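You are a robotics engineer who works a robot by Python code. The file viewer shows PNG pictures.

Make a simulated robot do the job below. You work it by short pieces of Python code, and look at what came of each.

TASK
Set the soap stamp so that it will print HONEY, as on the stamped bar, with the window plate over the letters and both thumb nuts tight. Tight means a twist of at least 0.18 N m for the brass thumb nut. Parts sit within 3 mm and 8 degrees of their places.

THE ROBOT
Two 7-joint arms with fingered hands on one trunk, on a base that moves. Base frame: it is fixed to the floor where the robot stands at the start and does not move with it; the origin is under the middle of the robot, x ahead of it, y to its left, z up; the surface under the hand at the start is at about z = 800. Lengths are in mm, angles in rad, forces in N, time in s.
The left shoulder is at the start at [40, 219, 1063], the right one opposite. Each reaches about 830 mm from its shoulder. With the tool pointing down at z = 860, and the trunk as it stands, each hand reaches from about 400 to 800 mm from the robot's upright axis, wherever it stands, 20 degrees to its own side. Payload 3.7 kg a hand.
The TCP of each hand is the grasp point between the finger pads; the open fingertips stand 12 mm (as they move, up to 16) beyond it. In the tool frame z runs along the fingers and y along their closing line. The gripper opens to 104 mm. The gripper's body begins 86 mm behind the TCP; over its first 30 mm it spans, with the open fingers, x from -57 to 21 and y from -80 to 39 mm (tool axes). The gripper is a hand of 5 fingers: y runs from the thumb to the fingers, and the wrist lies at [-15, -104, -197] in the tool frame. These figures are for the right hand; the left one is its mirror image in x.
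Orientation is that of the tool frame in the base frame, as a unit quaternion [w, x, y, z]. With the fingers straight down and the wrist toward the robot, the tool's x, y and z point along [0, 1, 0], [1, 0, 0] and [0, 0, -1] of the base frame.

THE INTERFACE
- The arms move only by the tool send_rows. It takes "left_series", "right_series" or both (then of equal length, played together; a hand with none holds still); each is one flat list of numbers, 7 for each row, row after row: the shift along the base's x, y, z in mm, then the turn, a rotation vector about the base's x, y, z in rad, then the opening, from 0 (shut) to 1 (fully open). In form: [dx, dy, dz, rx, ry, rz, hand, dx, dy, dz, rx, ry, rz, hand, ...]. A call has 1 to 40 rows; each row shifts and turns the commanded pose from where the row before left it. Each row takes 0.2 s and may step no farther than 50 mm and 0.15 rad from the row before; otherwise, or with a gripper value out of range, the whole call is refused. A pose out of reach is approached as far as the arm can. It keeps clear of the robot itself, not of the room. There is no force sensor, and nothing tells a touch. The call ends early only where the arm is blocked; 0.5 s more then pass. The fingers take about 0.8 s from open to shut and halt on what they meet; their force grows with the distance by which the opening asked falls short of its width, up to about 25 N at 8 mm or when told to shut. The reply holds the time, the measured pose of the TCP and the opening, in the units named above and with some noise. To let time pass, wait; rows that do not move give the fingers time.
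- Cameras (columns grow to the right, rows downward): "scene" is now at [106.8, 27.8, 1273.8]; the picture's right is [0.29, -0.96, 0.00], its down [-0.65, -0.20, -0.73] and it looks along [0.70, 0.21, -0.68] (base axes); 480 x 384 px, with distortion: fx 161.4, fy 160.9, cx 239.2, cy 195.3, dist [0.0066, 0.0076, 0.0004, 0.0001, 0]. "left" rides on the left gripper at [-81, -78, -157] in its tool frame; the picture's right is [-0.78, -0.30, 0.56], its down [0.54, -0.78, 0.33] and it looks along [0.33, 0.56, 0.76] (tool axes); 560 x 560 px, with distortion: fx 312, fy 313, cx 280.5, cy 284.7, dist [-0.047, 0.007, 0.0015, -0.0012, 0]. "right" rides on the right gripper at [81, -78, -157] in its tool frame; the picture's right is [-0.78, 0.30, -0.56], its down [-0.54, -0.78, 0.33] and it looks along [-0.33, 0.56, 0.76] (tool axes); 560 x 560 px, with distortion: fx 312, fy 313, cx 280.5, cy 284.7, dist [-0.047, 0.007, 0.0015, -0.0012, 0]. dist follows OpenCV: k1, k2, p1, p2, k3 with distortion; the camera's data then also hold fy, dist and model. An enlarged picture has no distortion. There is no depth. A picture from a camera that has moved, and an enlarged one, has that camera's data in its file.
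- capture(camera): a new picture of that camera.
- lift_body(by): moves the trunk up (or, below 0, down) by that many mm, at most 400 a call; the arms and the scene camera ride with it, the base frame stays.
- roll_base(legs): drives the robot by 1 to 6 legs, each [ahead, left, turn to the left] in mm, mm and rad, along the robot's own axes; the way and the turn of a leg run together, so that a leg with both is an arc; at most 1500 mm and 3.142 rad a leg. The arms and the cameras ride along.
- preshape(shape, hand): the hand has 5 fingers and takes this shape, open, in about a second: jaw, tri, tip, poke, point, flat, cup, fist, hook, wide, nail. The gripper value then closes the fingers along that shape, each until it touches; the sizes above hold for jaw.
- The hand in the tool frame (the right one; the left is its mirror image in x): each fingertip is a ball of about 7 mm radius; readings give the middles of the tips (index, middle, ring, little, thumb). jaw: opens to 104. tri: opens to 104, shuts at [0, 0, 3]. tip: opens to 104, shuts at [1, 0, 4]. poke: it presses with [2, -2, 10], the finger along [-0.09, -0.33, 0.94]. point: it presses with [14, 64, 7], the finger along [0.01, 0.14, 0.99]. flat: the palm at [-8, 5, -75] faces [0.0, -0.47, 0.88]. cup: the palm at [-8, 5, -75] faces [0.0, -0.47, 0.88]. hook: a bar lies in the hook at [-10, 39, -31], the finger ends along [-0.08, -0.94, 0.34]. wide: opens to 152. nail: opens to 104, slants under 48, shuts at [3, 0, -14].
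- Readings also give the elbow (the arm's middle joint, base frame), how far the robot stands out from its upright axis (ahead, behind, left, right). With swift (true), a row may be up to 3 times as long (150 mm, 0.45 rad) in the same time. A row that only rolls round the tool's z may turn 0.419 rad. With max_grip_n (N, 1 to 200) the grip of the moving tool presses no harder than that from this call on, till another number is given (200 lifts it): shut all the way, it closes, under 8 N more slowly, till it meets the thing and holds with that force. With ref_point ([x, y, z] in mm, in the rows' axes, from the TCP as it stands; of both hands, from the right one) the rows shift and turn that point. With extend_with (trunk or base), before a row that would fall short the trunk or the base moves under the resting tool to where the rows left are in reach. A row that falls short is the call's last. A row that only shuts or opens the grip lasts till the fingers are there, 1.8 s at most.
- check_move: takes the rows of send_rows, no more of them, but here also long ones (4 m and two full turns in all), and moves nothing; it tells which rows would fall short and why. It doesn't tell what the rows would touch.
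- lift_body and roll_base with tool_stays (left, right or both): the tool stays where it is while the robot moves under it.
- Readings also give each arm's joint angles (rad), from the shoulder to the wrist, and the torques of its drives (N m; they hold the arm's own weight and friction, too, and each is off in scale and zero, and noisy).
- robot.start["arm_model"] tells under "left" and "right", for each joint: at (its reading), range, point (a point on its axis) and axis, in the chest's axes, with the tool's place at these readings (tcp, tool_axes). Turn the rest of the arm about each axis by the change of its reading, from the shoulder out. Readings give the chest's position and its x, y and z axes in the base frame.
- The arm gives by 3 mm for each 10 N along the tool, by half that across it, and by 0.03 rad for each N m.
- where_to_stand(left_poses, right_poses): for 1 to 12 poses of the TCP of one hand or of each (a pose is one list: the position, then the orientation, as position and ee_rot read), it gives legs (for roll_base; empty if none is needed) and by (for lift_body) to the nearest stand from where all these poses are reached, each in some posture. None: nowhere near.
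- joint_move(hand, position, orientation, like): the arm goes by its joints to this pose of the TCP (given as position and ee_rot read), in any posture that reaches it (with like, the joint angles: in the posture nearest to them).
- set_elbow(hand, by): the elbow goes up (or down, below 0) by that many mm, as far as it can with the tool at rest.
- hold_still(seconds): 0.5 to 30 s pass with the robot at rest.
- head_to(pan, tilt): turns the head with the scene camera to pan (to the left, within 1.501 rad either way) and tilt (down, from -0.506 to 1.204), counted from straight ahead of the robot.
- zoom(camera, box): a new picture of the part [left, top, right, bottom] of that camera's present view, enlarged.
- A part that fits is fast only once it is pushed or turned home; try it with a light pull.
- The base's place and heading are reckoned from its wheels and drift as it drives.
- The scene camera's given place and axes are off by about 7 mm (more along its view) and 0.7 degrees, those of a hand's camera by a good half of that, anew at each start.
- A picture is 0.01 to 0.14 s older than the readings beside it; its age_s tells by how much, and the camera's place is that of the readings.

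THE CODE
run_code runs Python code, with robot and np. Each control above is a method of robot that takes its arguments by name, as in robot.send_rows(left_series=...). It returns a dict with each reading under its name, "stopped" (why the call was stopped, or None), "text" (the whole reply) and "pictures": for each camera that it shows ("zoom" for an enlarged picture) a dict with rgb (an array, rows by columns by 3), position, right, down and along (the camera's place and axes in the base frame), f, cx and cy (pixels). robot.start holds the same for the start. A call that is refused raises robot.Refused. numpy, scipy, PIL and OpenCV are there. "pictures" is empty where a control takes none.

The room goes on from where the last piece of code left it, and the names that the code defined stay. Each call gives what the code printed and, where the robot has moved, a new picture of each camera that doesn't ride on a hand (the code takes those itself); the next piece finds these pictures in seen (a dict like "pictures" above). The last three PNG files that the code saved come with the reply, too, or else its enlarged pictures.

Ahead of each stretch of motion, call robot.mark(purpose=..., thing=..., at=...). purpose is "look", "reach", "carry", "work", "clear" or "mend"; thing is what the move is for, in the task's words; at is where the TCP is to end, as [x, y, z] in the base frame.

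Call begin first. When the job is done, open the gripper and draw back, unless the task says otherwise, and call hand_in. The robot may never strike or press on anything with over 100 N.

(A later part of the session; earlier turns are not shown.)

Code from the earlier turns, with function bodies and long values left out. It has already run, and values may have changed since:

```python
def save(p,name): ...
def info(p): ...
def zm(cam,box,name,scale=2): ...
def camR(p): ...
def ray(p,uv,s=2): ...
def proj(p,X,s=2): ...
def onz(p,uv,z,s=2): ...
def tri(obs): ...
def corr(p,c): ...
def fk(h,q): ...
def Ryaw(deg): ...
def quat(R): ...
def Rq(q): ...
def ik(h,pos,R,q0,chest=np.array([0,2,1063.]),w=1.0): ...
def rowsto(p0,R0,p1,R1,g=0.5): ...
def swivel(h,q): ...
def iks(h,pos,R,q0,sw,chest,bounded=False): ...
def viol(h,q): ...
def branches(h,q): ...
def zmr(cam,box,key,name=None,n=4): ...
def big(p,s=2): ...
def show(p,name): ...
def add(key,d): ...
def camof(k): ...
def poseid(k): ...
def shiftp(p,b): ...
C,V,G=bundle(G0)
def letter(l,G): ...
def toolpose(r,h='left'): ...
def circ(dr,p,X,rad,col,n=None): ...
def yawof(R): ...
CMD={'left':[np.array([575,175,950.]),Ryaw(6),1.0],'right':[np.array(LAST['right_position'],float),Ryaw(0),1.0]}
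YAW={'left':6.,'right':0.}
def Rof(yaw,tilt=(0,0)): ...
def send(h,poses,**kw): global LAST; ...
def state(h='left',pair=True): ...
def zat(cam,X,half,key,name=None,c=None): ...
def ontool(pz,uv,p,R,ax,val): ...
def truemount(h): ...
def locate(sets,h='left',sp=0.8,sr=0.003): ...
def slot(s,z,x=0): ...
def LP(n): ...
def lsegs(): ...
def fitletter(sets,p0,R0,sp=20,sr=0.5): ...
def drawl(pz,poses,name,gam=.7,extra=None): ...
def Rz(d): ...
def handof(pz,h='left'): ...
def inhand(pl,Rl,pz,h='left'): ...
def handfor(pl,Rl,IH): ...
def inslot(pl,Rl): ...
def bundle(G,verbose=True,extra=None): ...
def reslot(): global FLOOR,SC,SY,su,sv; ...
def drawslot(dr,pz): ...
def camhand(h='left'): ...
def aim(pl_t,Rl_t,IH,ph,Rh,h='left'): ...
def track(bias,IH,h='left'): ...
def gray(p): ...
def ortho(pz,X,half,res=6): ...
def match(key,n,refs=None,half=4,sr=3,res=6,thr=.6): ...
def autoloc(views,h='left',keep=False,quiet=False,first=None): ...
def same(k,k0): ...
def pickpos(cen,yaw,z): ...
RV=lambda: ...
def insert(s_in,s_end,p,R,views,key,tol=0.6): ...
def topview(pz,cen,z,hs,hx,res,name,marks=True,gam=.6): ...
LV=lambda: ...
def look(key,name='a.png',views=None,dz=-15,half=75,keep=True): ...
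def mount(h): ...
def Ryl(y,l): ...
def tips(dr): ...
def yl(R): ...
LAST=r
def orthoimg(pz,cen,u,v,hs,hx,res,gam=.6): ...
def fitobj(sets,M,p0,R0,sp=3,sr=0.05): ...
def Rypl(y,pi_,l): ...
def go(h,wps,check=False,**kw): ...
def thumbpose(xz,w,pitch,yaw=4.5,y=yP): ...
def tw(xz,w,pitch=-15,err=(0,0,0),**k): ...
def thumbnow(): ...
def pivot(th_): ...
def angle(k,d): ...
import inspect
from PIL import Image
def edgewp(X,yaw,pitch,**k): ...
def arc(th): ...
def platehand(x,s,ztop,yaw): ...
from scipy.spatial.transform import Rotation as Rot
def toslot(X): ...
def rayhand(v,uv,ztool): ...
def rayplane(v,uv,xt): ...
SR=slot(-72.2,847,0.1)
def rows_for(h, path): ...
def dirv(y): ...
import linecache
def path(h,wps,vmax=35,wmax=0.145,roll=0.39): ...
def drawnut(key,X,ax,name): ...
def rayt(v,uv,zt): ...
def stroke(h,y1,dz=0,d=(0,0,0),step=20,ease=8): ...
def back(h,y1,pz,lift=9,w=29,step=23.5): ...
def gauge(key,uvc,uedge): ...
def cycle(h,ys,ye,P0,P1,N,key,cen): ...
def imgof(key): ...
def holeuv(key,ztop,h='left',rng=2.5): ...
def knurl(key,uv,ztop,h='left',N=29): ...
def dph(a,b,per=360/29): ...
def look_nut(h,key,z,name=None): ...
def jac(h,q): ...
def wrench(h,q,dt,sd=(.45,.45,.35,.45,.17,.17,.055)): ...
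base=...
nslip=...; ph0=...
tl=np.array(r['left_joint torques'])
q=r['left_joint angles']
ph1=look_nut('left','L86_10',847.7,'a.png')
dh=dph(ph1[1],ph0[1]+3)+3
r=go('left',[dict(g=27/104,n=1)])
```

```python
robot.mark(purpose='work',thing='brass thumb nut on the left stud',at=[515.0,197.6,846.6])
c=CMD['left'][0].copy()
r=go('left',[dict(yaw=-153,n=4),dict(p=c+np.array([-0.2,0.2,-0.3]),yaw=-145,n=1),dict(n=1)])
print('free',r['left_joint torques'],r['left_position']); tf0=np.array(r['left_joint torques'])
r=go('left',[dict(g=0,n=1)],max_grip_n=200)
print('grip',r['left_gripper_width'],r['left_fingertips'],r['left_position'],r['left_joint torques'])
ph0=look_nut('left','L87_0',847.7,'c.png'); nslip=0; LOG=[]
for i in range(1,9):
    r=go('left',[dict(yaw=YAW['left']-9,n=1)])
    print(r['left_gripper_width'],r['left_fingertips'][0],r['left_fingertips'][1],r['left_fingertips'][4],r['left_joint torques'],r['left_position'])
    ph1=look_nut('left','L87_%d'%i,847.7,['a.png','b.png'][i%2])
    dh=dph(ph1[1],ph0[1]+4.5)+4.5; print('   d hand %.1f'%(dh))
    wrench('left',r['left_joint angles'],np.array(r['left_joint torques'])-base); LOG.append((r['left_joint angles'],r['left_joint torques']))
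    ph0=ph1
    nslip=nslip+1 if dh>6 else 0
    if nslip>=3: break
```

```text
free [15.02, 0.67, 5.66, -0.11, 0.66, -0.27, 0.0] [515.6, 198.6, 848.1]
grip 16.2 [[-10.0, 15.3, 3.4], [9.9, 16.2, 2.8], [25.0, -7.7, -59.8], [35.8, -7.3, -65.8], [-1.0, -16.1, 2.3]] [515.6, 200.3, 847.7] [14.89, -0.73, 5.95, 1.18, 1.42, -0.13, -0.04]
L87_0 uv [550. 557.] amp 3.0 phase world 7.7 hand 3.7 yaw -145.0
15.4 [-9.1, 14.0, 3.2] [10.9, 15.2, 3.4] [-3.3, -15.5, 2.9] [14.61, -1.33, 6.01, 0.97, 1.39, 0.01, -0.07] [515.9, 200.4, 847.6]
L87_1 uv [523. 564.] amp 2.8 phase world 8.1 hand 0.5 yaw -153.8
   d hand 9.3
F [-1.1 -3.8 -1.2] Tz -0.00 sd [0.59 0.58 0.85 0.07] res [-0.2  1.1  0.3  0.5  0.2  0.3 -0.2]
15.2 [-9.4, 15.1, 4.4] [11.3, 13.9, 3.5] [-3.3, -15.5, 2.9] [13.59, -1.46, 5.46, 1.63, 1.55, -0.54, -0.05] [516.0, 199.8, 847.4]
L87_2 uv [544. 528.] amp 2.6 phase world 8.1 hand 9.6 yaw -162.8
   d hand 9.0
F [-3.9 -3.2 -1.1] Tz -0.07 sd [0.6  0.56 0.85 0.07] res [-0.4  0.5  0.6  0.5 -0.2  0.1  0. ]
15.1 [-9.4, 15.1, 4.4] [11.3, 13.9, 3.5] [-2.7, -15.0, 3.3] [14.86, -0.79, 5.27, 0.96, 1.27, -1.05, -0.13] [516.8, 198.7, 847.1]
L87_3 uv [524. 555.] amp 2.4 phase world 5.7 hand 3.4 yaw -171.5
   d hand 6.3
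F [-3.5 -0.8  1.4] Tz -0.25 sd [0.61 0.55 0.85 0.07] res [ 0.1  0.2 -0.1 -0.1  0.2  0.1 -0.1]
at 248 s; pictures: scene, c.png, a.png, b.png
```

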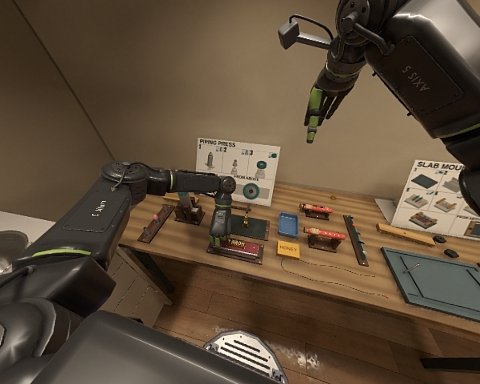

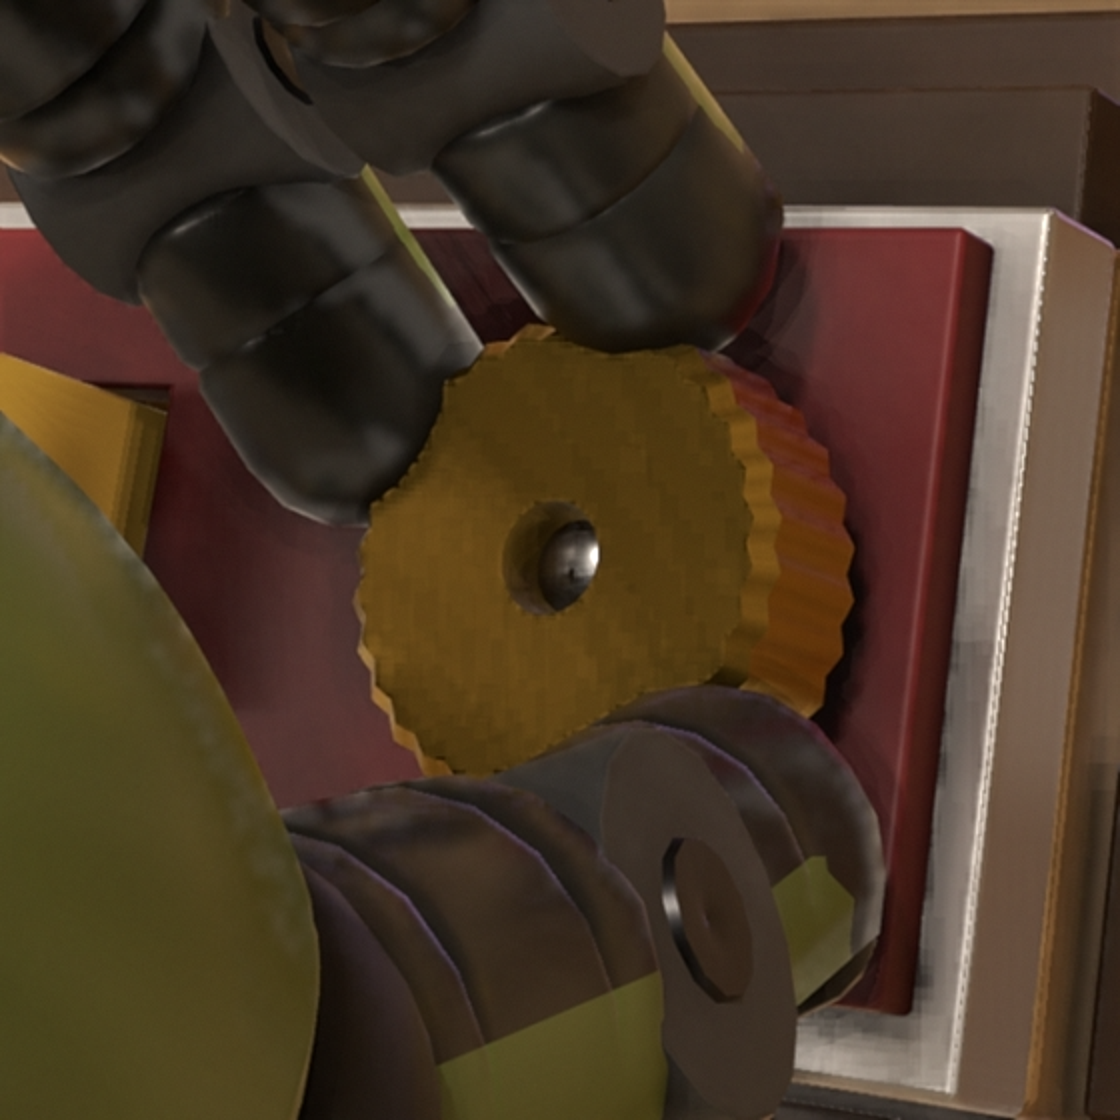

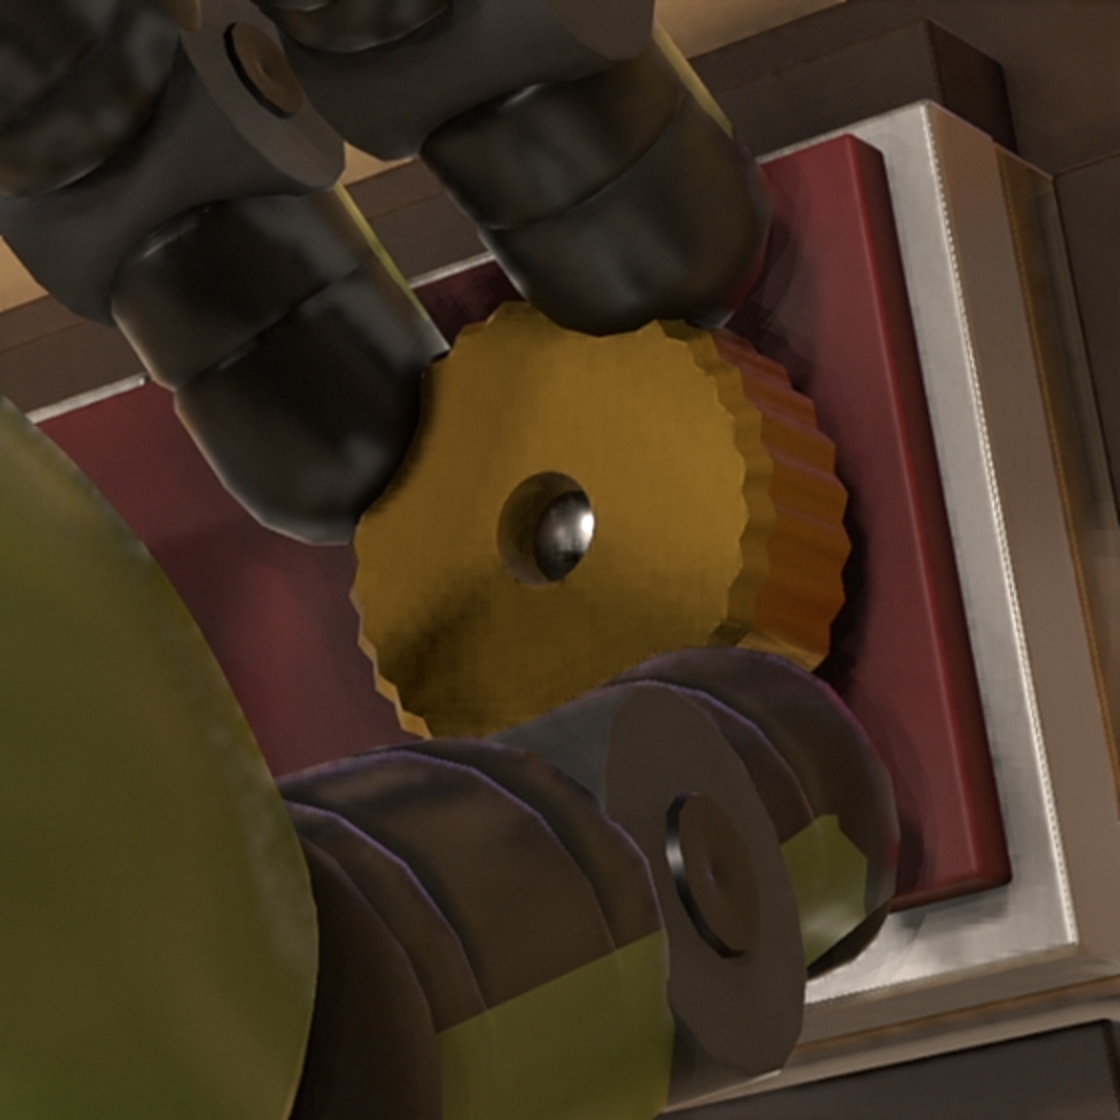

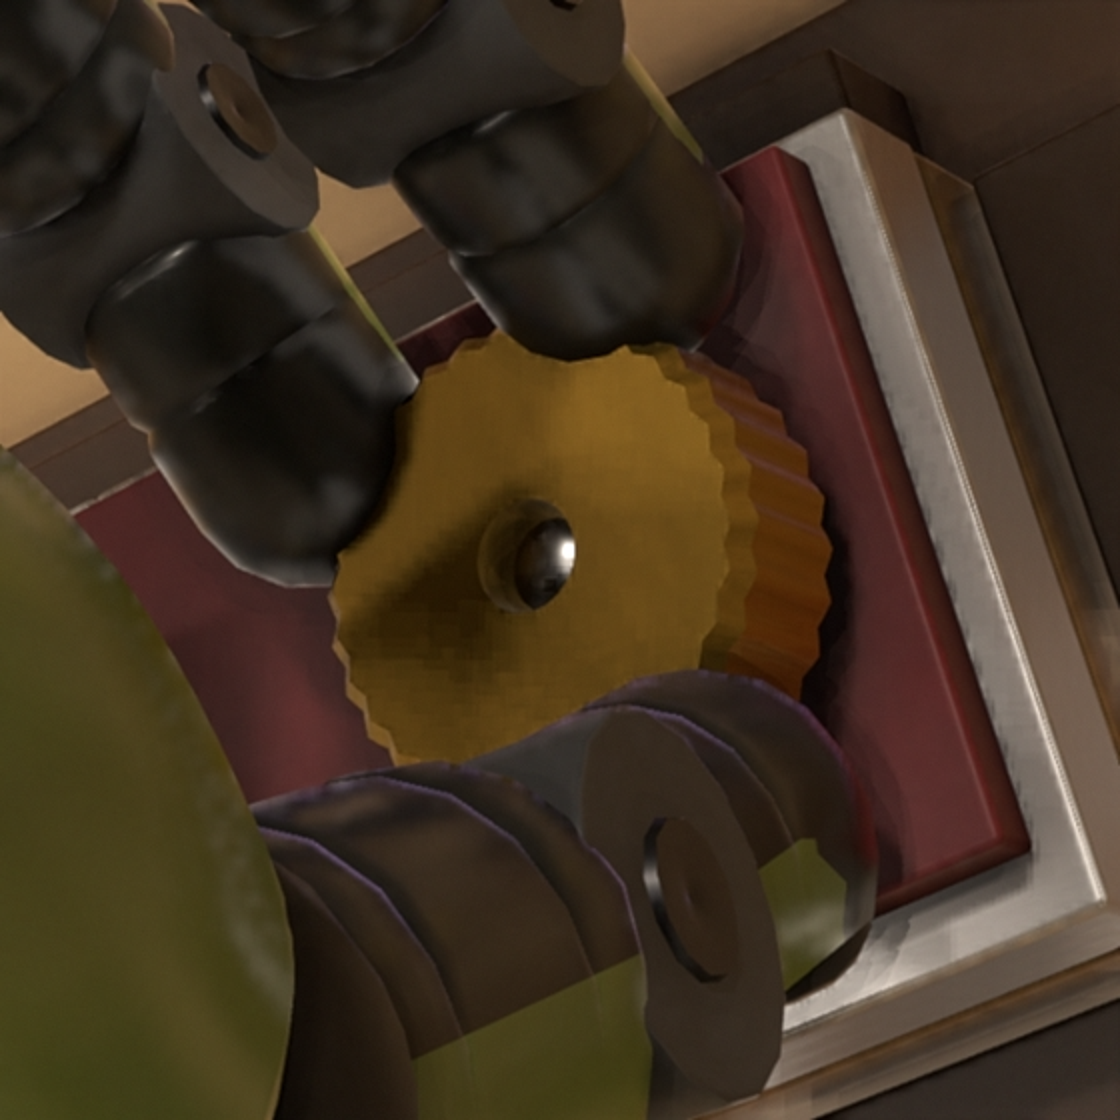

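```python
for i in range(4,9):
    r=go('left',[dict(yaw=YAW['left']-9,n=1)])
    print(r['left_gripper_width'],r['left_fingertips'][0],r['left_fingertips'][1],r['left_fingertips'][4],r['left_joint torques'],r['left_position'])
    ph1=look_nut('left','L87_%d'%i,847.7,['a.png','b.png'][i%2])
    dh=dph(ph1[1],ph0[1]+4.5)+4.5; print('   d hand %.1f'%(dh))
    f=np.clip((-165-YAW['left'])/58,0,1); b2=(1-f)*base+f*np.array([15.05,0.1,4.86,-0.26,0.3,-0.69,0.05])
    wrench('left',r['left_joint angles'],np.array(r['left_joint torques'])-b2); LOG.append((r['left_joint angles'],r['left_joint torques']))
    ph0=ph1
    nslip=nslip+1 if dh>6 else 0
    if nslip>=6: break
```

```text
15.1 [-10.7, 15.7, 3.0] [8.1, 14.1, 3.1] [0.3, -15.6, 3.0] [15.43, 0.49, 4.86, 0.88, 0.73, -1.27, 0.0] [516.1, 198.0, 846.2]
L87_4 uv [540. 541.] amp 2.3 phase world 3.6 hand 10.5 yaw 179.2
   d hand 7.1
F [-2.6  1.4  2.2] Tz -0.18 sd [0.62 0.54 0.85 0.07] res [ 0.3  0.7 -0.1  1.2 -0.1  0.4  0. ]
15.1 [-9.1, 14.7, 4.4] [8.1, 14.1, 3.1] [0.3, -15.6, 3.0] [15.15, 0.47, 4.72, 0.71, 0.7, -1.51, -0.08] [515.9, 198.0, 846.3]
L87_5 uv [543. 542.] amp 2.0 phase world 8.6 hand 11.7 yaw 170.7
   d hand 1.2
F [-3.1  1.8  2.4] Tz -0.28 sd [0.62 0.54 0.86 0.07] res [-0.   0.5  0.2  0.5 -0.   0.2 -0. ]
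15.1 [-9.1, 14.7, 4.4] [9.5, 14.2, 3.6] [-0.1, -16.0, 3.5] [15.22, -0.08, 4.5, 0.3, 0.62, -1.57, -0.19] [515.7, 197.6, 846.3]
L87_6 uv [551. 547.] amp 1.8 phase world 5.7 hand 5.4 yaw 161.6
   d hand 6.1
F [-2.8  1.7  2.5] Tz -0.40 sd [0.62 0.54 0.87 0.07] res [ 0.1 -0.5 -0.3 -0.6  0.1 -0.1 -0. ]
15.1 [-8.4, 15.8, 4.4] [9.2, 13.0, 3.4] [-4.0, -15.5, 2.4] [15.61, 0.11, 4.45, -0.11, 0.33, -1.6, -0.15] [514.1, 197.2, 846.7]
L87_7 uv [541. 533.] amp 1.6 phase world 5.4 hand 1.7 yaw 152.6
   d hand 8.7
F [-1.7  2.2  2.8] Tz -0.37 sd [0.62 0.54 0.87 0.07] res [ 0.1 -0.8 -0.4 -0.7  0.1 -0.2  0.1]
14.6 [-8.4, 15.8, 4.4] [7.9, 14.1, 4.3] [-2.4, -16.0, 2.6] [15.7, 0.43, 4.23, 0.06, 0.43, -1.6, -0.2] [514.3, 197.6, 846.7]
L87_8 uv [541. 525.] amp 1.4 phase world 3.5 hand 9.0 yaw 143.5
   d hand 7.2
F [-2.1  2.2  3. ] Tz -0.40 sd [0.62 0.55 0.88 0.07] res [ 0.5 -0.1 -0.7 -0.6  0.5  0.2 -0.2]
at 251 s; pictures: scene, b.png, a.png
```

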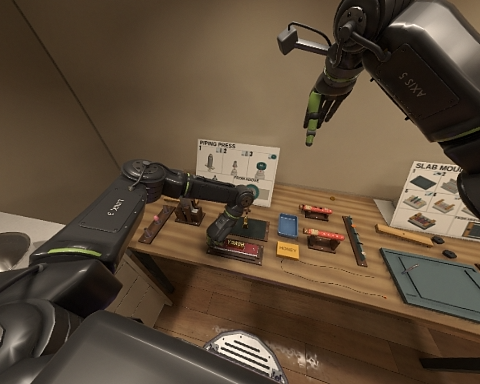

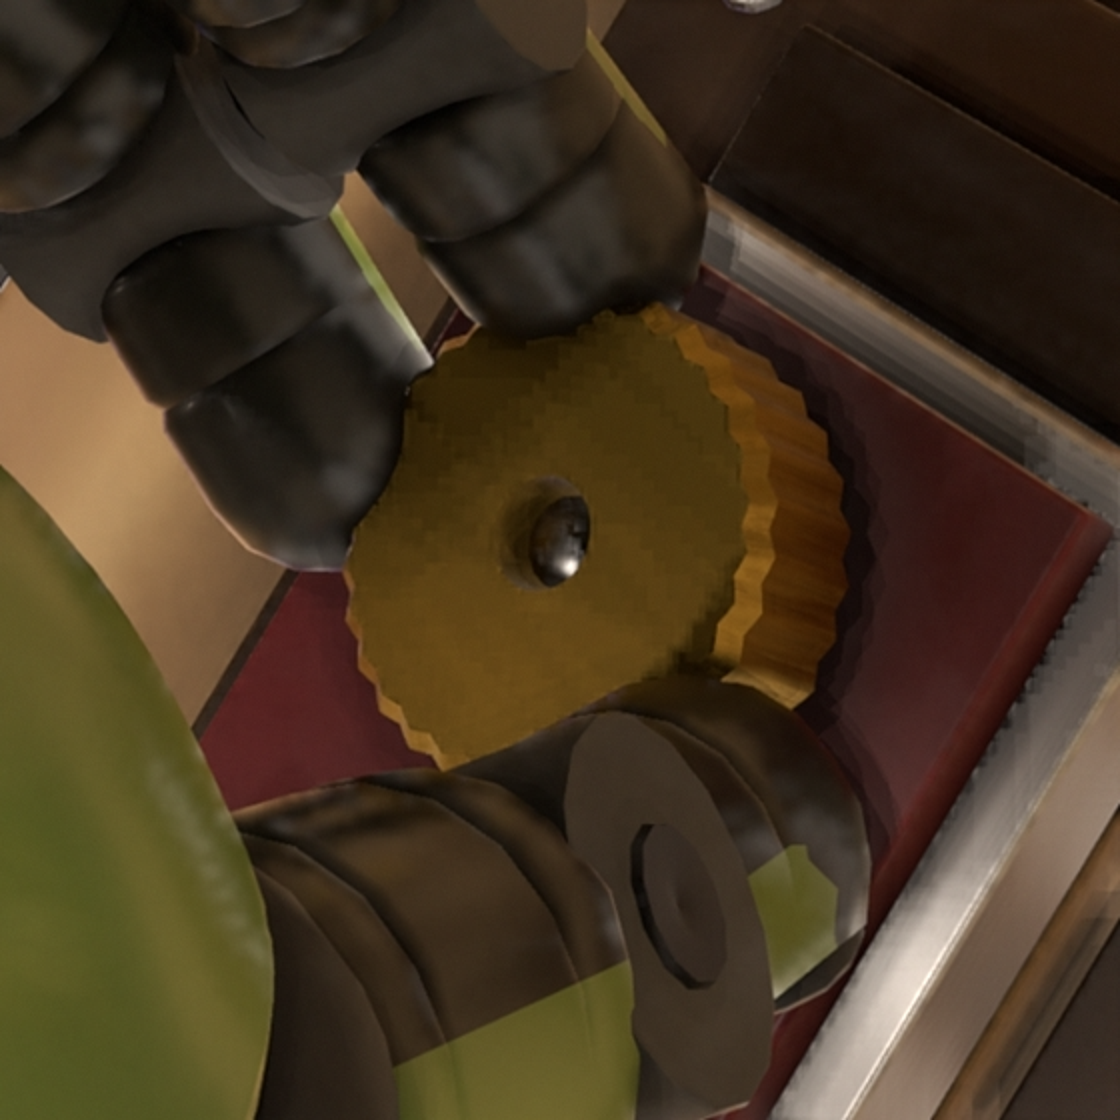

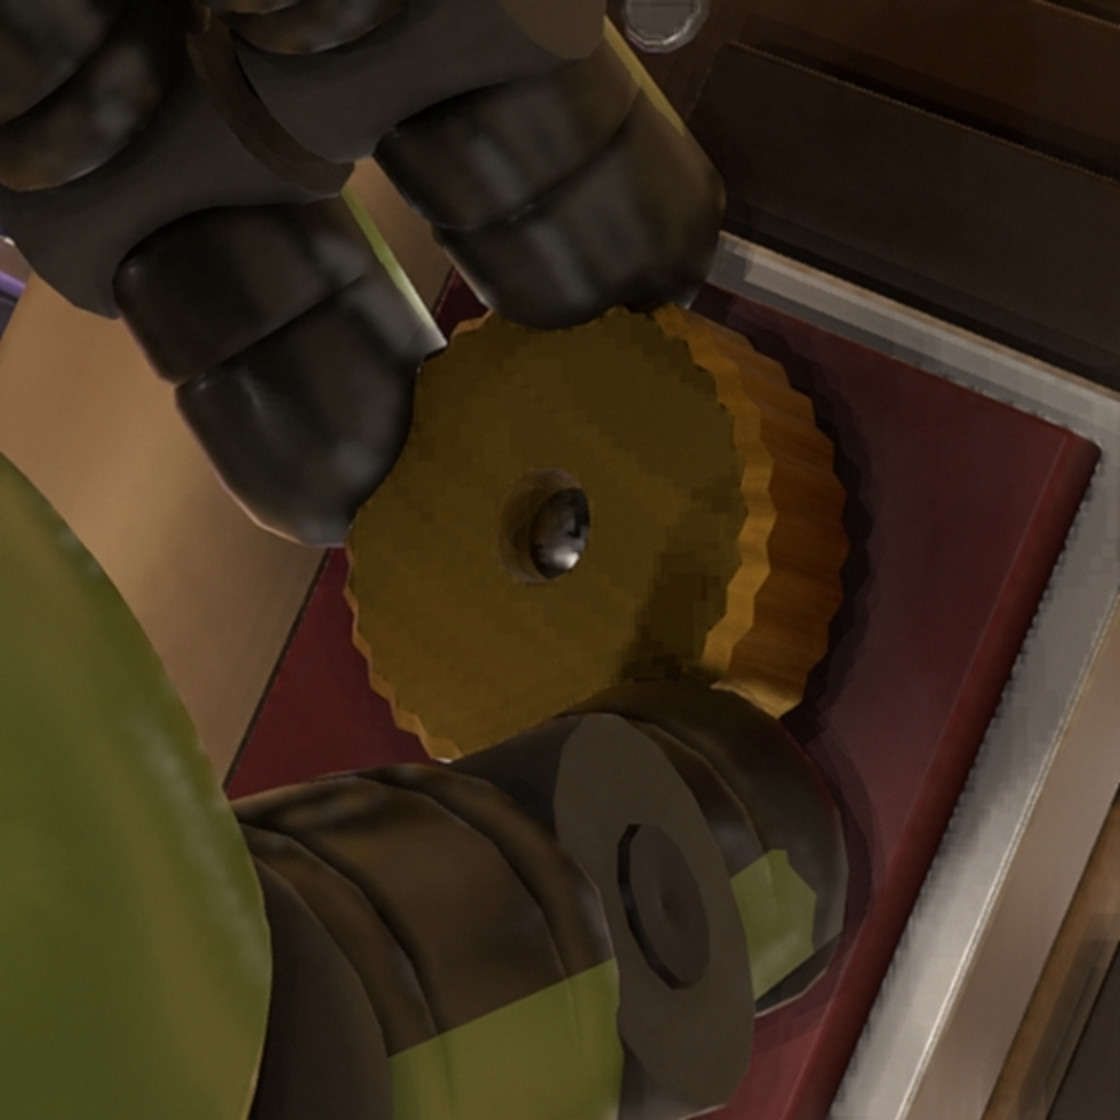

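```python
robot.mark(purpose='clear',thing='brass thumb nut on the left stud',at=[400.0,300.0,1090.0])
q=LAST['left_joint angles']; tl=np.mean([LOG[-1][1],LOG[-2][1]],0)
r=go('left',[dict(g=27/104,n=1)])
print(r['left_gripper_width'],r['left_joint torques'],r['left_position'])
wrench('left',q,tl-np.array(r['left_joint torques']))
ph2=look_nut('left','L87_9',847.7)
p,R,cap=state('left')
Image.fromarray(cap['rgb']).resize((1120,1120),Image.LANCZOS).save('a.png')
N2=np.array([960,-294,814.])
zat('right',N2+[-100,30,0],130,'R88','b.png')
zat('scene',N2+[-100,30,0],50,'S88','c.png')
print(r['text'])
```

```text
28.6 [15.77, -0.35, 5.11, -0.65, 0.27, -0.61, 0.03] [514.0, 198.2, 846.6]
F [-2.7  2.4  2.2] Tz -0.35 sd [0.62 0.55 0.88 0.07] res [ 0.   0.2 -0.  -0.   0.1  0.1 -0. ]
L87_9 uv [534. 528.] amp 1.6 phase world 3.0 hand 9.0 yaw 143.0
left t 252.4 cmd [514.8 197.8 846.5] -217.0 | cam-derived [513.41 199.93 847.84] 143.0 tilt [-0.29  0.09] | read [514.0, 198.2, 846.6] w 28.6 tips [-9.0, 21.5, 3.7] [0.0, -22.4, 2.8]
t: 252.4
left_position: [514.0, 198.2, 846.6]
left_ee_rot: [-0.001, -0.446, 0.895, 0.002]
left_gripper_width: 28.6
left_shape: tri
left_fingertips: [[-9.0, 21.5, 3.7], [8.4, 19.7, 4.2], [24.3, -7.6, -59.0], [37.5, -7.6, -62.9], [0.0, -22.4, 2.8]]
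left_joint angles: [1.504, 0.442, -1.991, 1.457, 1.789, -1.726, -2.794]
left_joint torques: [15.77, -0.35, 5.11, -0.65, 0.27, -0.61, 0.03]
left_elbow: [431.4, 338.3, 1175.6]
right_position: [655.9, -32.1, 1256.2]
right_ee_rot: [-0.001, 0.707, 0.707, -0.002]
right_gripper_width: 103.9
right_shape: jaw
right_fingertips: [[6.5, 57.9, 2.4], [-10.7, 58.5, 4.1], [-27.4, 58.9, -0.6], [-42.9, 56.6, -19.1], [0.4, -59.1, 2.4]]
right_joint angles: [1.845, 0.213, -1.103, 1.3, -2.037, 1.817, -2.201]
right_joint torques: [15.26, 0.39, 5.04, 0.65, -0.74, -0.34, 0.06]
right_elbow: [442.2, -271.4, 1294.4]
left joints allow a turn about the tool's z of: [0.349, -2.618]
trunk travel left (down, up): [-439.0, 32.0]
robot x, y, heading: [100.9, -0.9, -0.004]
stands out: [633.0, 314.0, 416.0, 345.0]
chest position: [104.1, 0.2, 1200.8]
chest axes: [[1.0, 0.0008, -0.0032], [-0.0008, 1.0, -0.0005], [0.0032, 0.0005, 1.0]]
head pan, tilt: [0.291, 0.745]
at 252 s; pictures: scene, a.png, b.png, c.png
```

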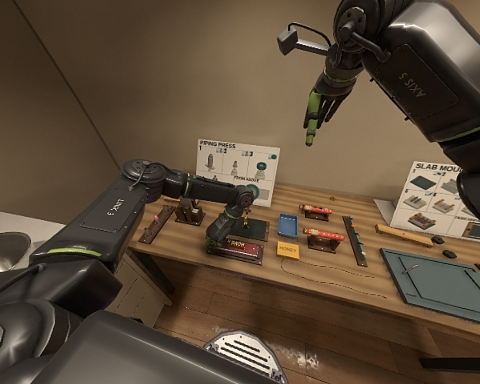

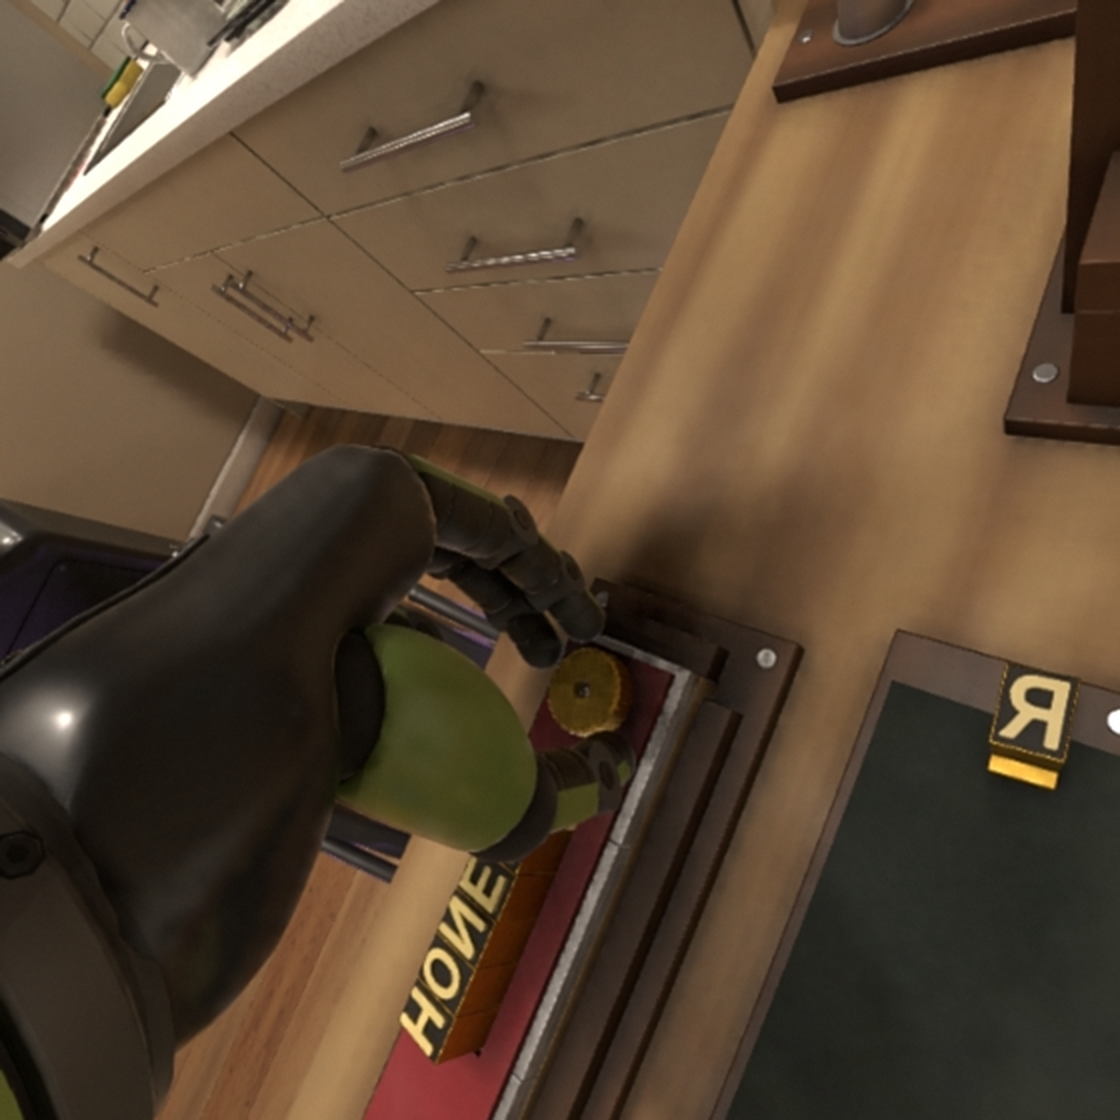

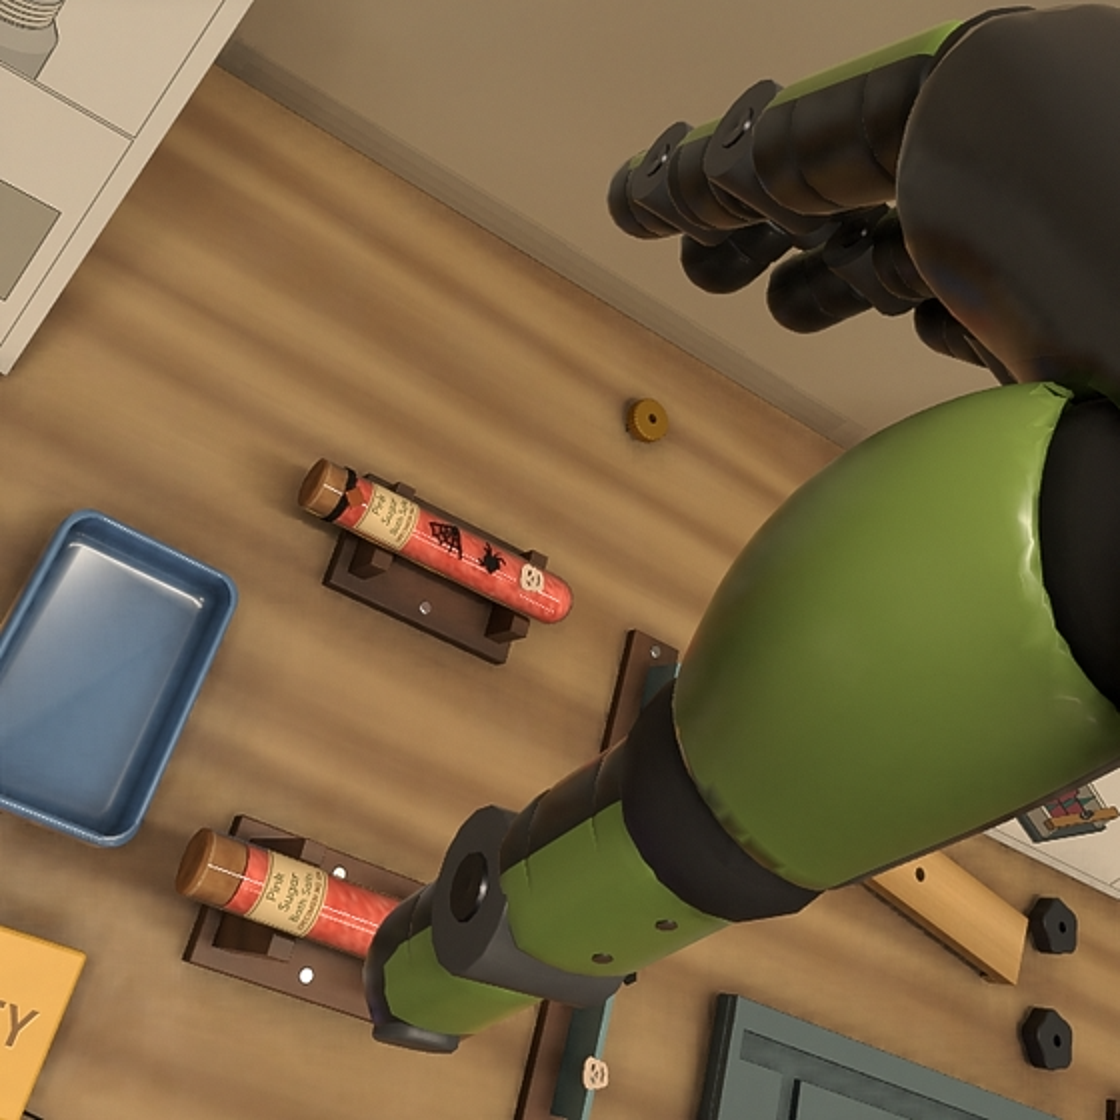

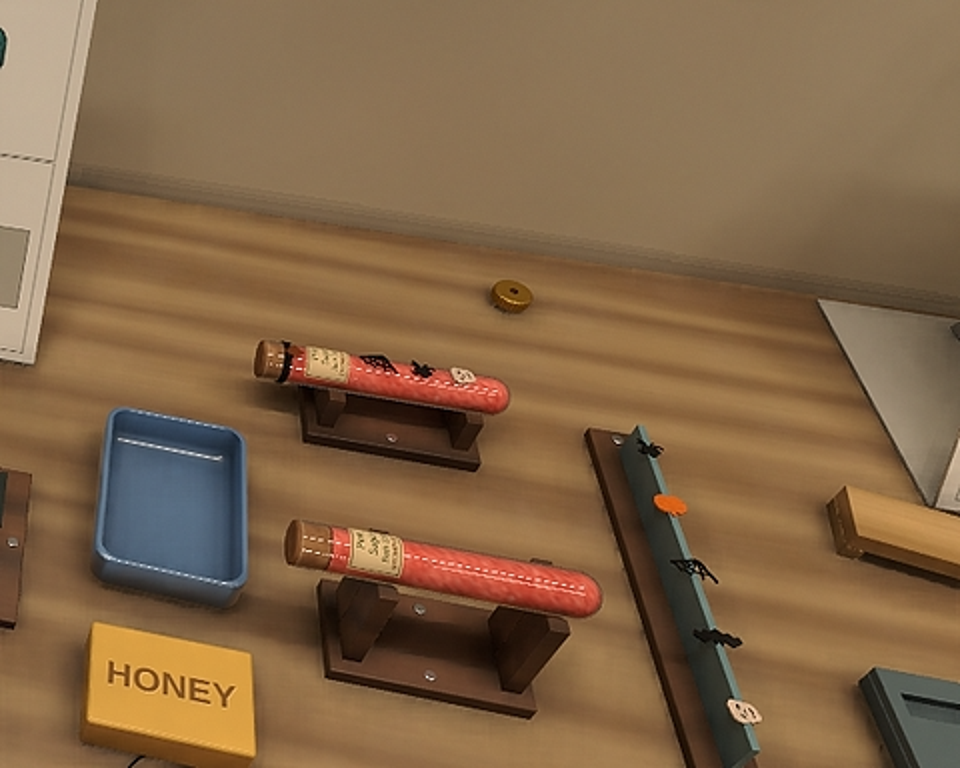

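```python
print('nut',onz(V['R88'],(652,419),813.8),onz(V['S88'],(513,291),813.8))
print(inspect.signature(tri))
def tri2(a,b):
    A=np.zeros((3,3)); bb=np.zeros(3)
    for k,uv in (a,b):
        o=V[k]['position']; d=onz(V[k],uv,700)-o; d/=np.linalg.norm(d); M=np.eye(3)-np.outer(d,d); A+=M; bb+=M@o
    X=np.linalg.solve(A,bb); return X,[np.round(proj(V[k],X)[0]-uv,1) for k,uv in (a,b)]
print(tri2(('R88',(652,419)),('S88',(513,291))))
print('table back edge',[onz(V['R88'],uv,801.4) for uv in [(230,73),(600,312),(830,443)]],[onz(V['S88'],uv,801.4) for uv in [(100,189),(500,250),(810,296)]])
print('wall?',[onz(V['R88'],uv,801.4) for uv in [(245,50),(610,290)]])
print('far tube skull',tri2(('R88',(531,577)),('S88',(462,376))),'cork',tri2(('R88',(313,487)),('S88',(262,358))))
print('near tube cork',tri2(('R88',(192,862)),('S88',(293,542))))
print('rail rivet',tri2(('R88',(655,652)),('S88',(617,440))),'rail top',onz(V['S88'],(641,426),840))
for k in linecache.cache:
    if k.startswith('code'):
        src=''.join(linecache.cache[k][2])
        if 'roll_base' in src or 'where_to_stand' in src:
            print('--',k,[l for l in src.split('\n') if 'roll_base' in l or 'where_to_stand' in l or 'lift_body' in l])
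print(robot.start.get('stands out'),robot.start.get('chest position'))
```

```text
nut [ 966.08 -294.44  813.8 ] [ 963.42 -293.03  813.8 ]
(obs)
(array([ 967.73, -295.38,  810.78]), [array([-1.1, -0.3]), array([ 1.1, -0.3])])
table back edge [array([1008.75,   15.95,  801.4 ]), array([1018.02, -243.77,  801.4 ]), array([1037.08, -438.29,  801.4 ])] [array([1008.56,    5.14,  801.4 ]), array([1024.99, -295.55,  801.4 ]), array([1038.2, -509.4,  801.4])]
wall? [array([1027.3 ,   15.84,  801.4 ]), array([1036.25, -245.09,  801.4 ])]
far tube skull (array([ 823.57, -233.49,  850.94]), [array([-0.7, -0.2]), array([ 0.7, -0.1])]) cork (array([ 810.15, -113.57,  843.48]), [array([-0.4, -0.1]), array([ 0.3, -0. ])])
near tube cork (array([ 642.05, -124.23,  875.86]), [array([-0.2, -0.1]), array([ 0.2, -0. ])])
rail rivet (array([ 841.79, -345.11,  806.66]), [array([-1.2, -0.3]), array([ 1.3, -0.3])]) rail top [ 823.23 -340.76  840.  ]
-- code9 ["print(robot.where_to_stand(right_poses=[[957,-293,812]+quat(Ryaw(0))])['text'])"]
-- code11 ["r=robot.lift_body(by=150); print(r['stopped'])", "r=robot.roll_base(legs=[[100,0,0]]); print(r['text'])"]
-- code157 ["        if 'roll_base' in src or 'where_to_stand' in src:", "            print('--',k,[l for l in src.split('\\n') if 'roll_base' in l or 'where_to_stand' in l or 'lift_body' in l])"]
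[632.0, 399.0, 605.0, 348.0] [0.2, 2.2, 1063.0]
at 252 s; pictures: none, as the robot has not moved
```

```python
N2=np.array([966,-294.5,813.8])
print(robot.where_to_stand(right_poses=[[float(a) for a in list(N2)+quat(Ryaw(-36))]])['text'])
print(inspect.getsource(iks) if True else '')
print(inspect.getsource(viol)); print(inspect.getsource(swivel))
# robot's ankle cylinder from L76 (symmetric about y=0)
v=V['L76']
from scipy.optimize import least_squares
f=lambda a: np.r_[proj(v,np.array([a[0],-a[2],a[1]]))[0]-(548,215),proj(v,np.array([a[0],a[2],a[1]]))[0]-(808,118)]
s=least_squares(f,[300,400,80]); print('cyl',s.x,s.fun)
```

```text
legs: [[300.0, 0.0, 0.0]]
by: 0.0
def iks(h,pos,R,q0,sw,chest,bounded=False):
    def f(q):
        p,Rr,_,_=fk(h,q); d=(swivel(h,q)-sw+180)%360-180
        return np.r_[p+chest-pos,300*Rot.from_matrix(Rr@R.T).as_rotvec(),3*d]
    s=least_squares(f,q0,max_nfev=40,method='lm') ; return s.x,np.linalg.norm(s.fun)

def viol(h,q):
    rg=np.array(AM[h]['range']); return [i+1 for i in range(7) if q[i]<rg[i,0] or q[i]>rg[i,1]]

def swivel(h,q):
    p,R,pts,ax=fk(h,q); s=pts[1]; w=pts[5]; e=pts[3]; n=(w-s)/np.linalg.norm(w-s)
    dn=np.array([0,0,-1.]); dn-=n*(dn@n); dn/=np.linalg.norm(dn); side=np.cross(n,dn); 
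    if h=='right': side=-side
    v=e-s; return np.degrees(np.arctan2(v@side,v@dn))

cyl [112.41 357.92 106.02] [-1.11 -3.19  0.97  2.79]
at 252 s; pictures: scene
```

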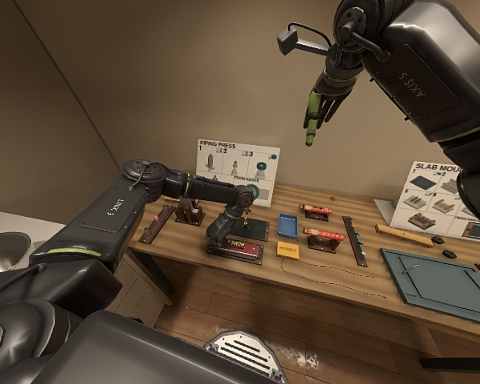

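```python
q0=np.array(LAST['right_joint angles'])
for bx in (270,290,310):
  for zc in (1200,1130):
    ch=np.array([bx+3,0,zc]); 
    best=None
    for sw in (30,50,70,90):
        q,e=iks('right',N2,Ryaw(-36),np.array([1.3,0.3,-1.2,0.8,-0.5,1.2,-1.0]),sw,ch)
        print(bx,zc,sw,np.round(q,2),viol('right',q),round(e,1))
```

```text
270 1200 30 [ 1.09  0.13 -3.64 -0.37 -3.13  5.34  0.88] [3, 4, 5, 6] 0.0
270 1200 50 [ 1.04  0.27 -0.83  0.63 -2.86  1.06 -2.14] [] 0.0
270 1200 70 [ 1.13  0.32 -1.19  0.63 -2.59  1.02 -2.02] [] 0.0
270 1200 90 [ 1.24  0.34 -1.56  0.63 -2.31  0.95 -1.91] [] 0.0
270 1130 30 [ 1.12  0.18 -3.63 -0.57 -3.09  5.13  0.82] [3, 4, 5, 6] 0.0
270 1130 50 [ 1.09  0.34 -0.81  0.83 -2.82  1.26 -2.16] [] 0.0
270 1130 70 [ 1.21  0.42 -1.18  0.83 -2.54  1.19 -2.02] [] 0.0
270 1130 90 [ 1.36  0.44 -1.56  0.83 -2.28  1.1  -1.9 ] [] 0.0
290 1200 30 [ 0.99  0.17 -3.62 -0.57 -3.13  5.24  0.88] [3, 4, 5, 6] 0.0
290 1200 50 [ 0.96  0.34 -0.81  0.84 -2.88  1.16 -2.1 ] [5] 0.0
290 1200 70 [ 1.08  0.42 -1.17  0.84 -2.63  1.1  -1.95] [] 0.0
290 1200 90 [ 1.23  0.44 -1.56  0.84 -2.38  1.01 -1.81] [] 0.0
290 1130 30 [ 1.04  0.21 -3.62 -0.74 -3.09  5.05  0.83] [3, 4, 5, 6] 0.0
290 1130 50 [ 1.02  0.4  -0.79  1.   -2.83  1.34 -2.13] [] 0.0
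290 1130 70 [ 1.17  0.49 -1.16  1.   -2.57  1.26 -1.97] [] 0.0
290 1130 90 [ 1.35  0.52 -1.56  1.   -2.31  1.15 -1.83] [] 0.0
310 1200 30 [ 0.91  0.21 -3.61 -0.74 -3.14  5.17  0.89] [3, 4, 5, 6] 0.0
310 1200 50 [ 0.89  0.4  -0.78  1.   -2.89  1.23 -2.07] [5] 0.0
310 1200 70 [ 1.03  0.49 -1.16  1.   -2.65  1.17 -1.9 ] [] 0.0
310 1200 90 [ 1.21  0.52 -1.55  1.   -2.42  1.07 -1.74] [] 0.0
310 1130 30 [ 0.85  0.3  -0.43  1.14 -3.09  1.43 -2.3 ] [5] 0.0
310 1130 50 [ 0.96  0.45 -0.77  1.14 -2.83  1.4  -2.11] [] 0.0
310 1130 70 [ 1.13  0.55 -1.15  1.14 -2.58  1.32 -1.93] [] 0.0
310 1130 90 [ 1.34  0.59 -1.56  1.14 -2.34  1.19 -1.77] [] 0.0
at 252 s; pictures: none, as the robot has not moved
```

```python
def yawrange(h,pos,ch,qs,y0,ys):
    out={}
    for sw in (55,75,95):
        for sgn in (1,-1):
            q=np.array(qs,float)
            for y in [y for y in ys if (y-y0)*sgn>=0][::sgn]:
                q,e=iks(h,pos,Ryaw(y),q,sw,ch)
                if e<1 and not viol(h,q): out.setdefault(y,[]).append(sw)
    return out
qs=[1.49,0.635,-2.128,2.126,-0.485,1.258,-1.943]
for bx,by in ((100,0),(160,0),(200,0),(160,70),(200,70),(240,70)):
    o=yawrange('right',np.array([524.3,55.4,848]),np.array([bx+3,by,1205]),qs,0,list(range(-100,280,20)))
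    print(bx,by,{k:sorted(set(o[k])) for k in sorted(o)})
```

```text
100 0 {-100: [95], -80: [95], -60: [95], -40: [75, 95], -20: [75, 95], 0: [75, 95], 20: [55, 75, 95], 40: [55, 75, 95], 60: [55, 75, 95]}
160 0 {-100: [95], -80: [95], -60: [95], -40: [95], -20: [75, 95], 0: [75, 95], 20: [75, 95], 40: [55, 75, 95], 60: [55, 75, 95], 80: [95]}
200 0 {-100: [95], -80: [95], -60: [95], -40: [95], -20: [75, 95], 0: [75, 95], 20: [75, 95], 40: [55, 75, 95], 60: [55, 75, 95], 80: [75, 95]}
160 70 {-100: [95], -80: [95], -60: [95], -40: [95], -20: [75, 95], 0: [75, 95], 20: [75, 95], 40: [55, 75, 95], 60: [55, 75, 95]}
200 70 {-100: [95], -80: [95], -60: [95], -40: [95], -20: [75, 95], 0: [75, 95], 20: [75, 95], 40: [55, 75, 95], 60: [55, 75, 95], 80: [95]}
240 70 {-100: [95], -80: [95], -60: [95], -40: [95], -20: [95], 0: [75, 95], 20: [95], 40: [75, 95], 60: [55, 75, 95], 80: [75, 95]}
at 252 s; pictures: none, as the robot has not moved
```

```python
c=CMD['left'][0].copy()
wps=[dict(p=c+np.array([0,0,18]),n=1),dict(p=c+np.array([-4,4,55]),yaw=-212,g=0.35,n=1),dict(p=np.array([400,285,1090.]),yaw=-165,g=0.5,n=6),dict(p=np.array([385,295,1110.]),yaw=-160,n=1)]
robot.mark(purpose='clear',thing='brass thumb nut on the left stud',at=[385.0,295.0,1110.0])
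go('left',wps,check=True)
```

```text
every row is in reach
left fingertips at the last pose, as now bent (base frame): [[362.0, 298.0, 1107.0], [369.0, 281.0, 1107.0], [400.0, 275.0, 1170.0], [404.0, 264.0, 1174.0], [406.0, 304.0, 1108.0]]
at 252 s; pictures: scene
```

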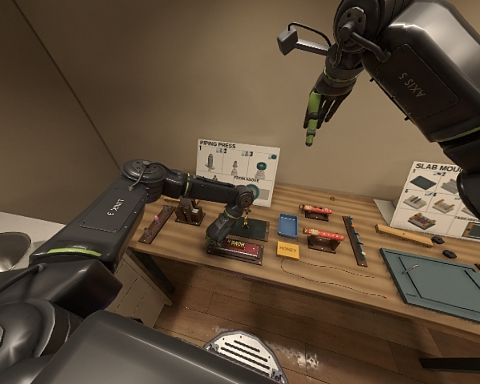

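```python
r=go('left',wps)
print(r['left_elbow'],r['left_joint angles'],r['chest position'],r['stands out'])
p,R,cap=state('left')
Image.fromarray(cap['rgb']).resize((1120,1120),Image.LANCZOS).save('a.png')
zat('scene',slot(0,840,0),32,'S89','b.png')
CMD['right'][0]=np.array(r['right_position'],float); print(CMD['right'],YAW['right'])
for dx,dy in ((0,0),(-60,0),(-60,-80),(-110,-80)):
    P_=SR+[dx,dy,3]
    pth=[(P_+[0,0,120],0),(P_+[0,0,30],0)]+[(P_,y) for y in range(20,260,20)]
    t=robot.check_move(right_series=rows_for('right',pth))['text'].split('\n')[0]
    print(dx,dy,'up (row 3 = 20 deg)',t[:330])
    pth=[(P_+[0,0,120],0),(P_+[0,0,30],0)]+[(P_,y) for y in range(-20,-120,-20)]
    t=robot.check_move(right_series=rows_for('right',pth))['text'].split('\n')[0]
    print(dx,dy,'down',t[:330])
```

```text
[265.5, 504.4, 1268.5] [2.028, 1.18, -1.787, 1.963, 2.424, -1.932, -1.862] [102.4, 0.8, 1209.9] [632.0, 308.0, 577.0, 346.0]
left t 254.7 cmd [ 385.  295. 1110.] -160.0 | cam-derived [ 385.28  294.97 1109.98] -160.17 tilt [ 0.15 -0.17] | read [386.2, 295.3, 1110.5] w 51.3 tips [-8.5, 33.7, 3.6] [-0.2, -34.4, 2.9]
[array([ 657.9,  -31.7, 1256.1]), array([[ 0.,  1.,  0.],
       [ 1.,  0.,  0.],
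       [ 0.,  0., -1.]]), 1.0] 0.0
0 0 up (row 3 = 20 deg) right hand would fall short: row 7, 8, 9, 10, 11, 12, 13, 14 (row 7: joint 3, 5 at its end (1 is at the shoulder); short by 1.0 mm and 0.052 rad; another posture of the arm reaches the last pose; with extend_with the robot looks for a place from which the rows are in reach)
0 0 down every row is in reach
-60 0 up (row 3 = 20 deg) right hand would fall short: row 8, 9, 10, 11, 12, 13, 14 (row 8: joint 3, 5 at its end (1 is at the shoulder); short by 3.0 mm and 0.14 rad; another posture of the arm reaches the last pose; with extend_with the robot looks for a place from which the rows are in reach)
-60 0 down every row is in reach
-60 -80 up (row 3 = 20 deg) right hand would fall short: row 7, 8, 9, 10, 11, 12, 13, 14 (row 7: joint 3 at its end (1 is at the shoulder); short by 0.0 mm and 0.244 rad; another posture of the arm reaches the last pose; with extend_with the robot looks for a place from which the rows are in reach)
-60 -80 down every row is in reach
-110 -80 up (row 3 = 20 deg) right hand would fall short: row 7, 8, 9, 10, 11, 12, 13, 14 (row 7: joint 3, 7 at its end (1 is at the shoulder); short by 1.0 mm and 0.052 rad; another posture of the arm reaches the last pose; with extend_with the robot looks for a place from which the rows are in reach)
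-110 -80 down every row is in reach
at 255 s; pictures: scene, a.png, b.png
```

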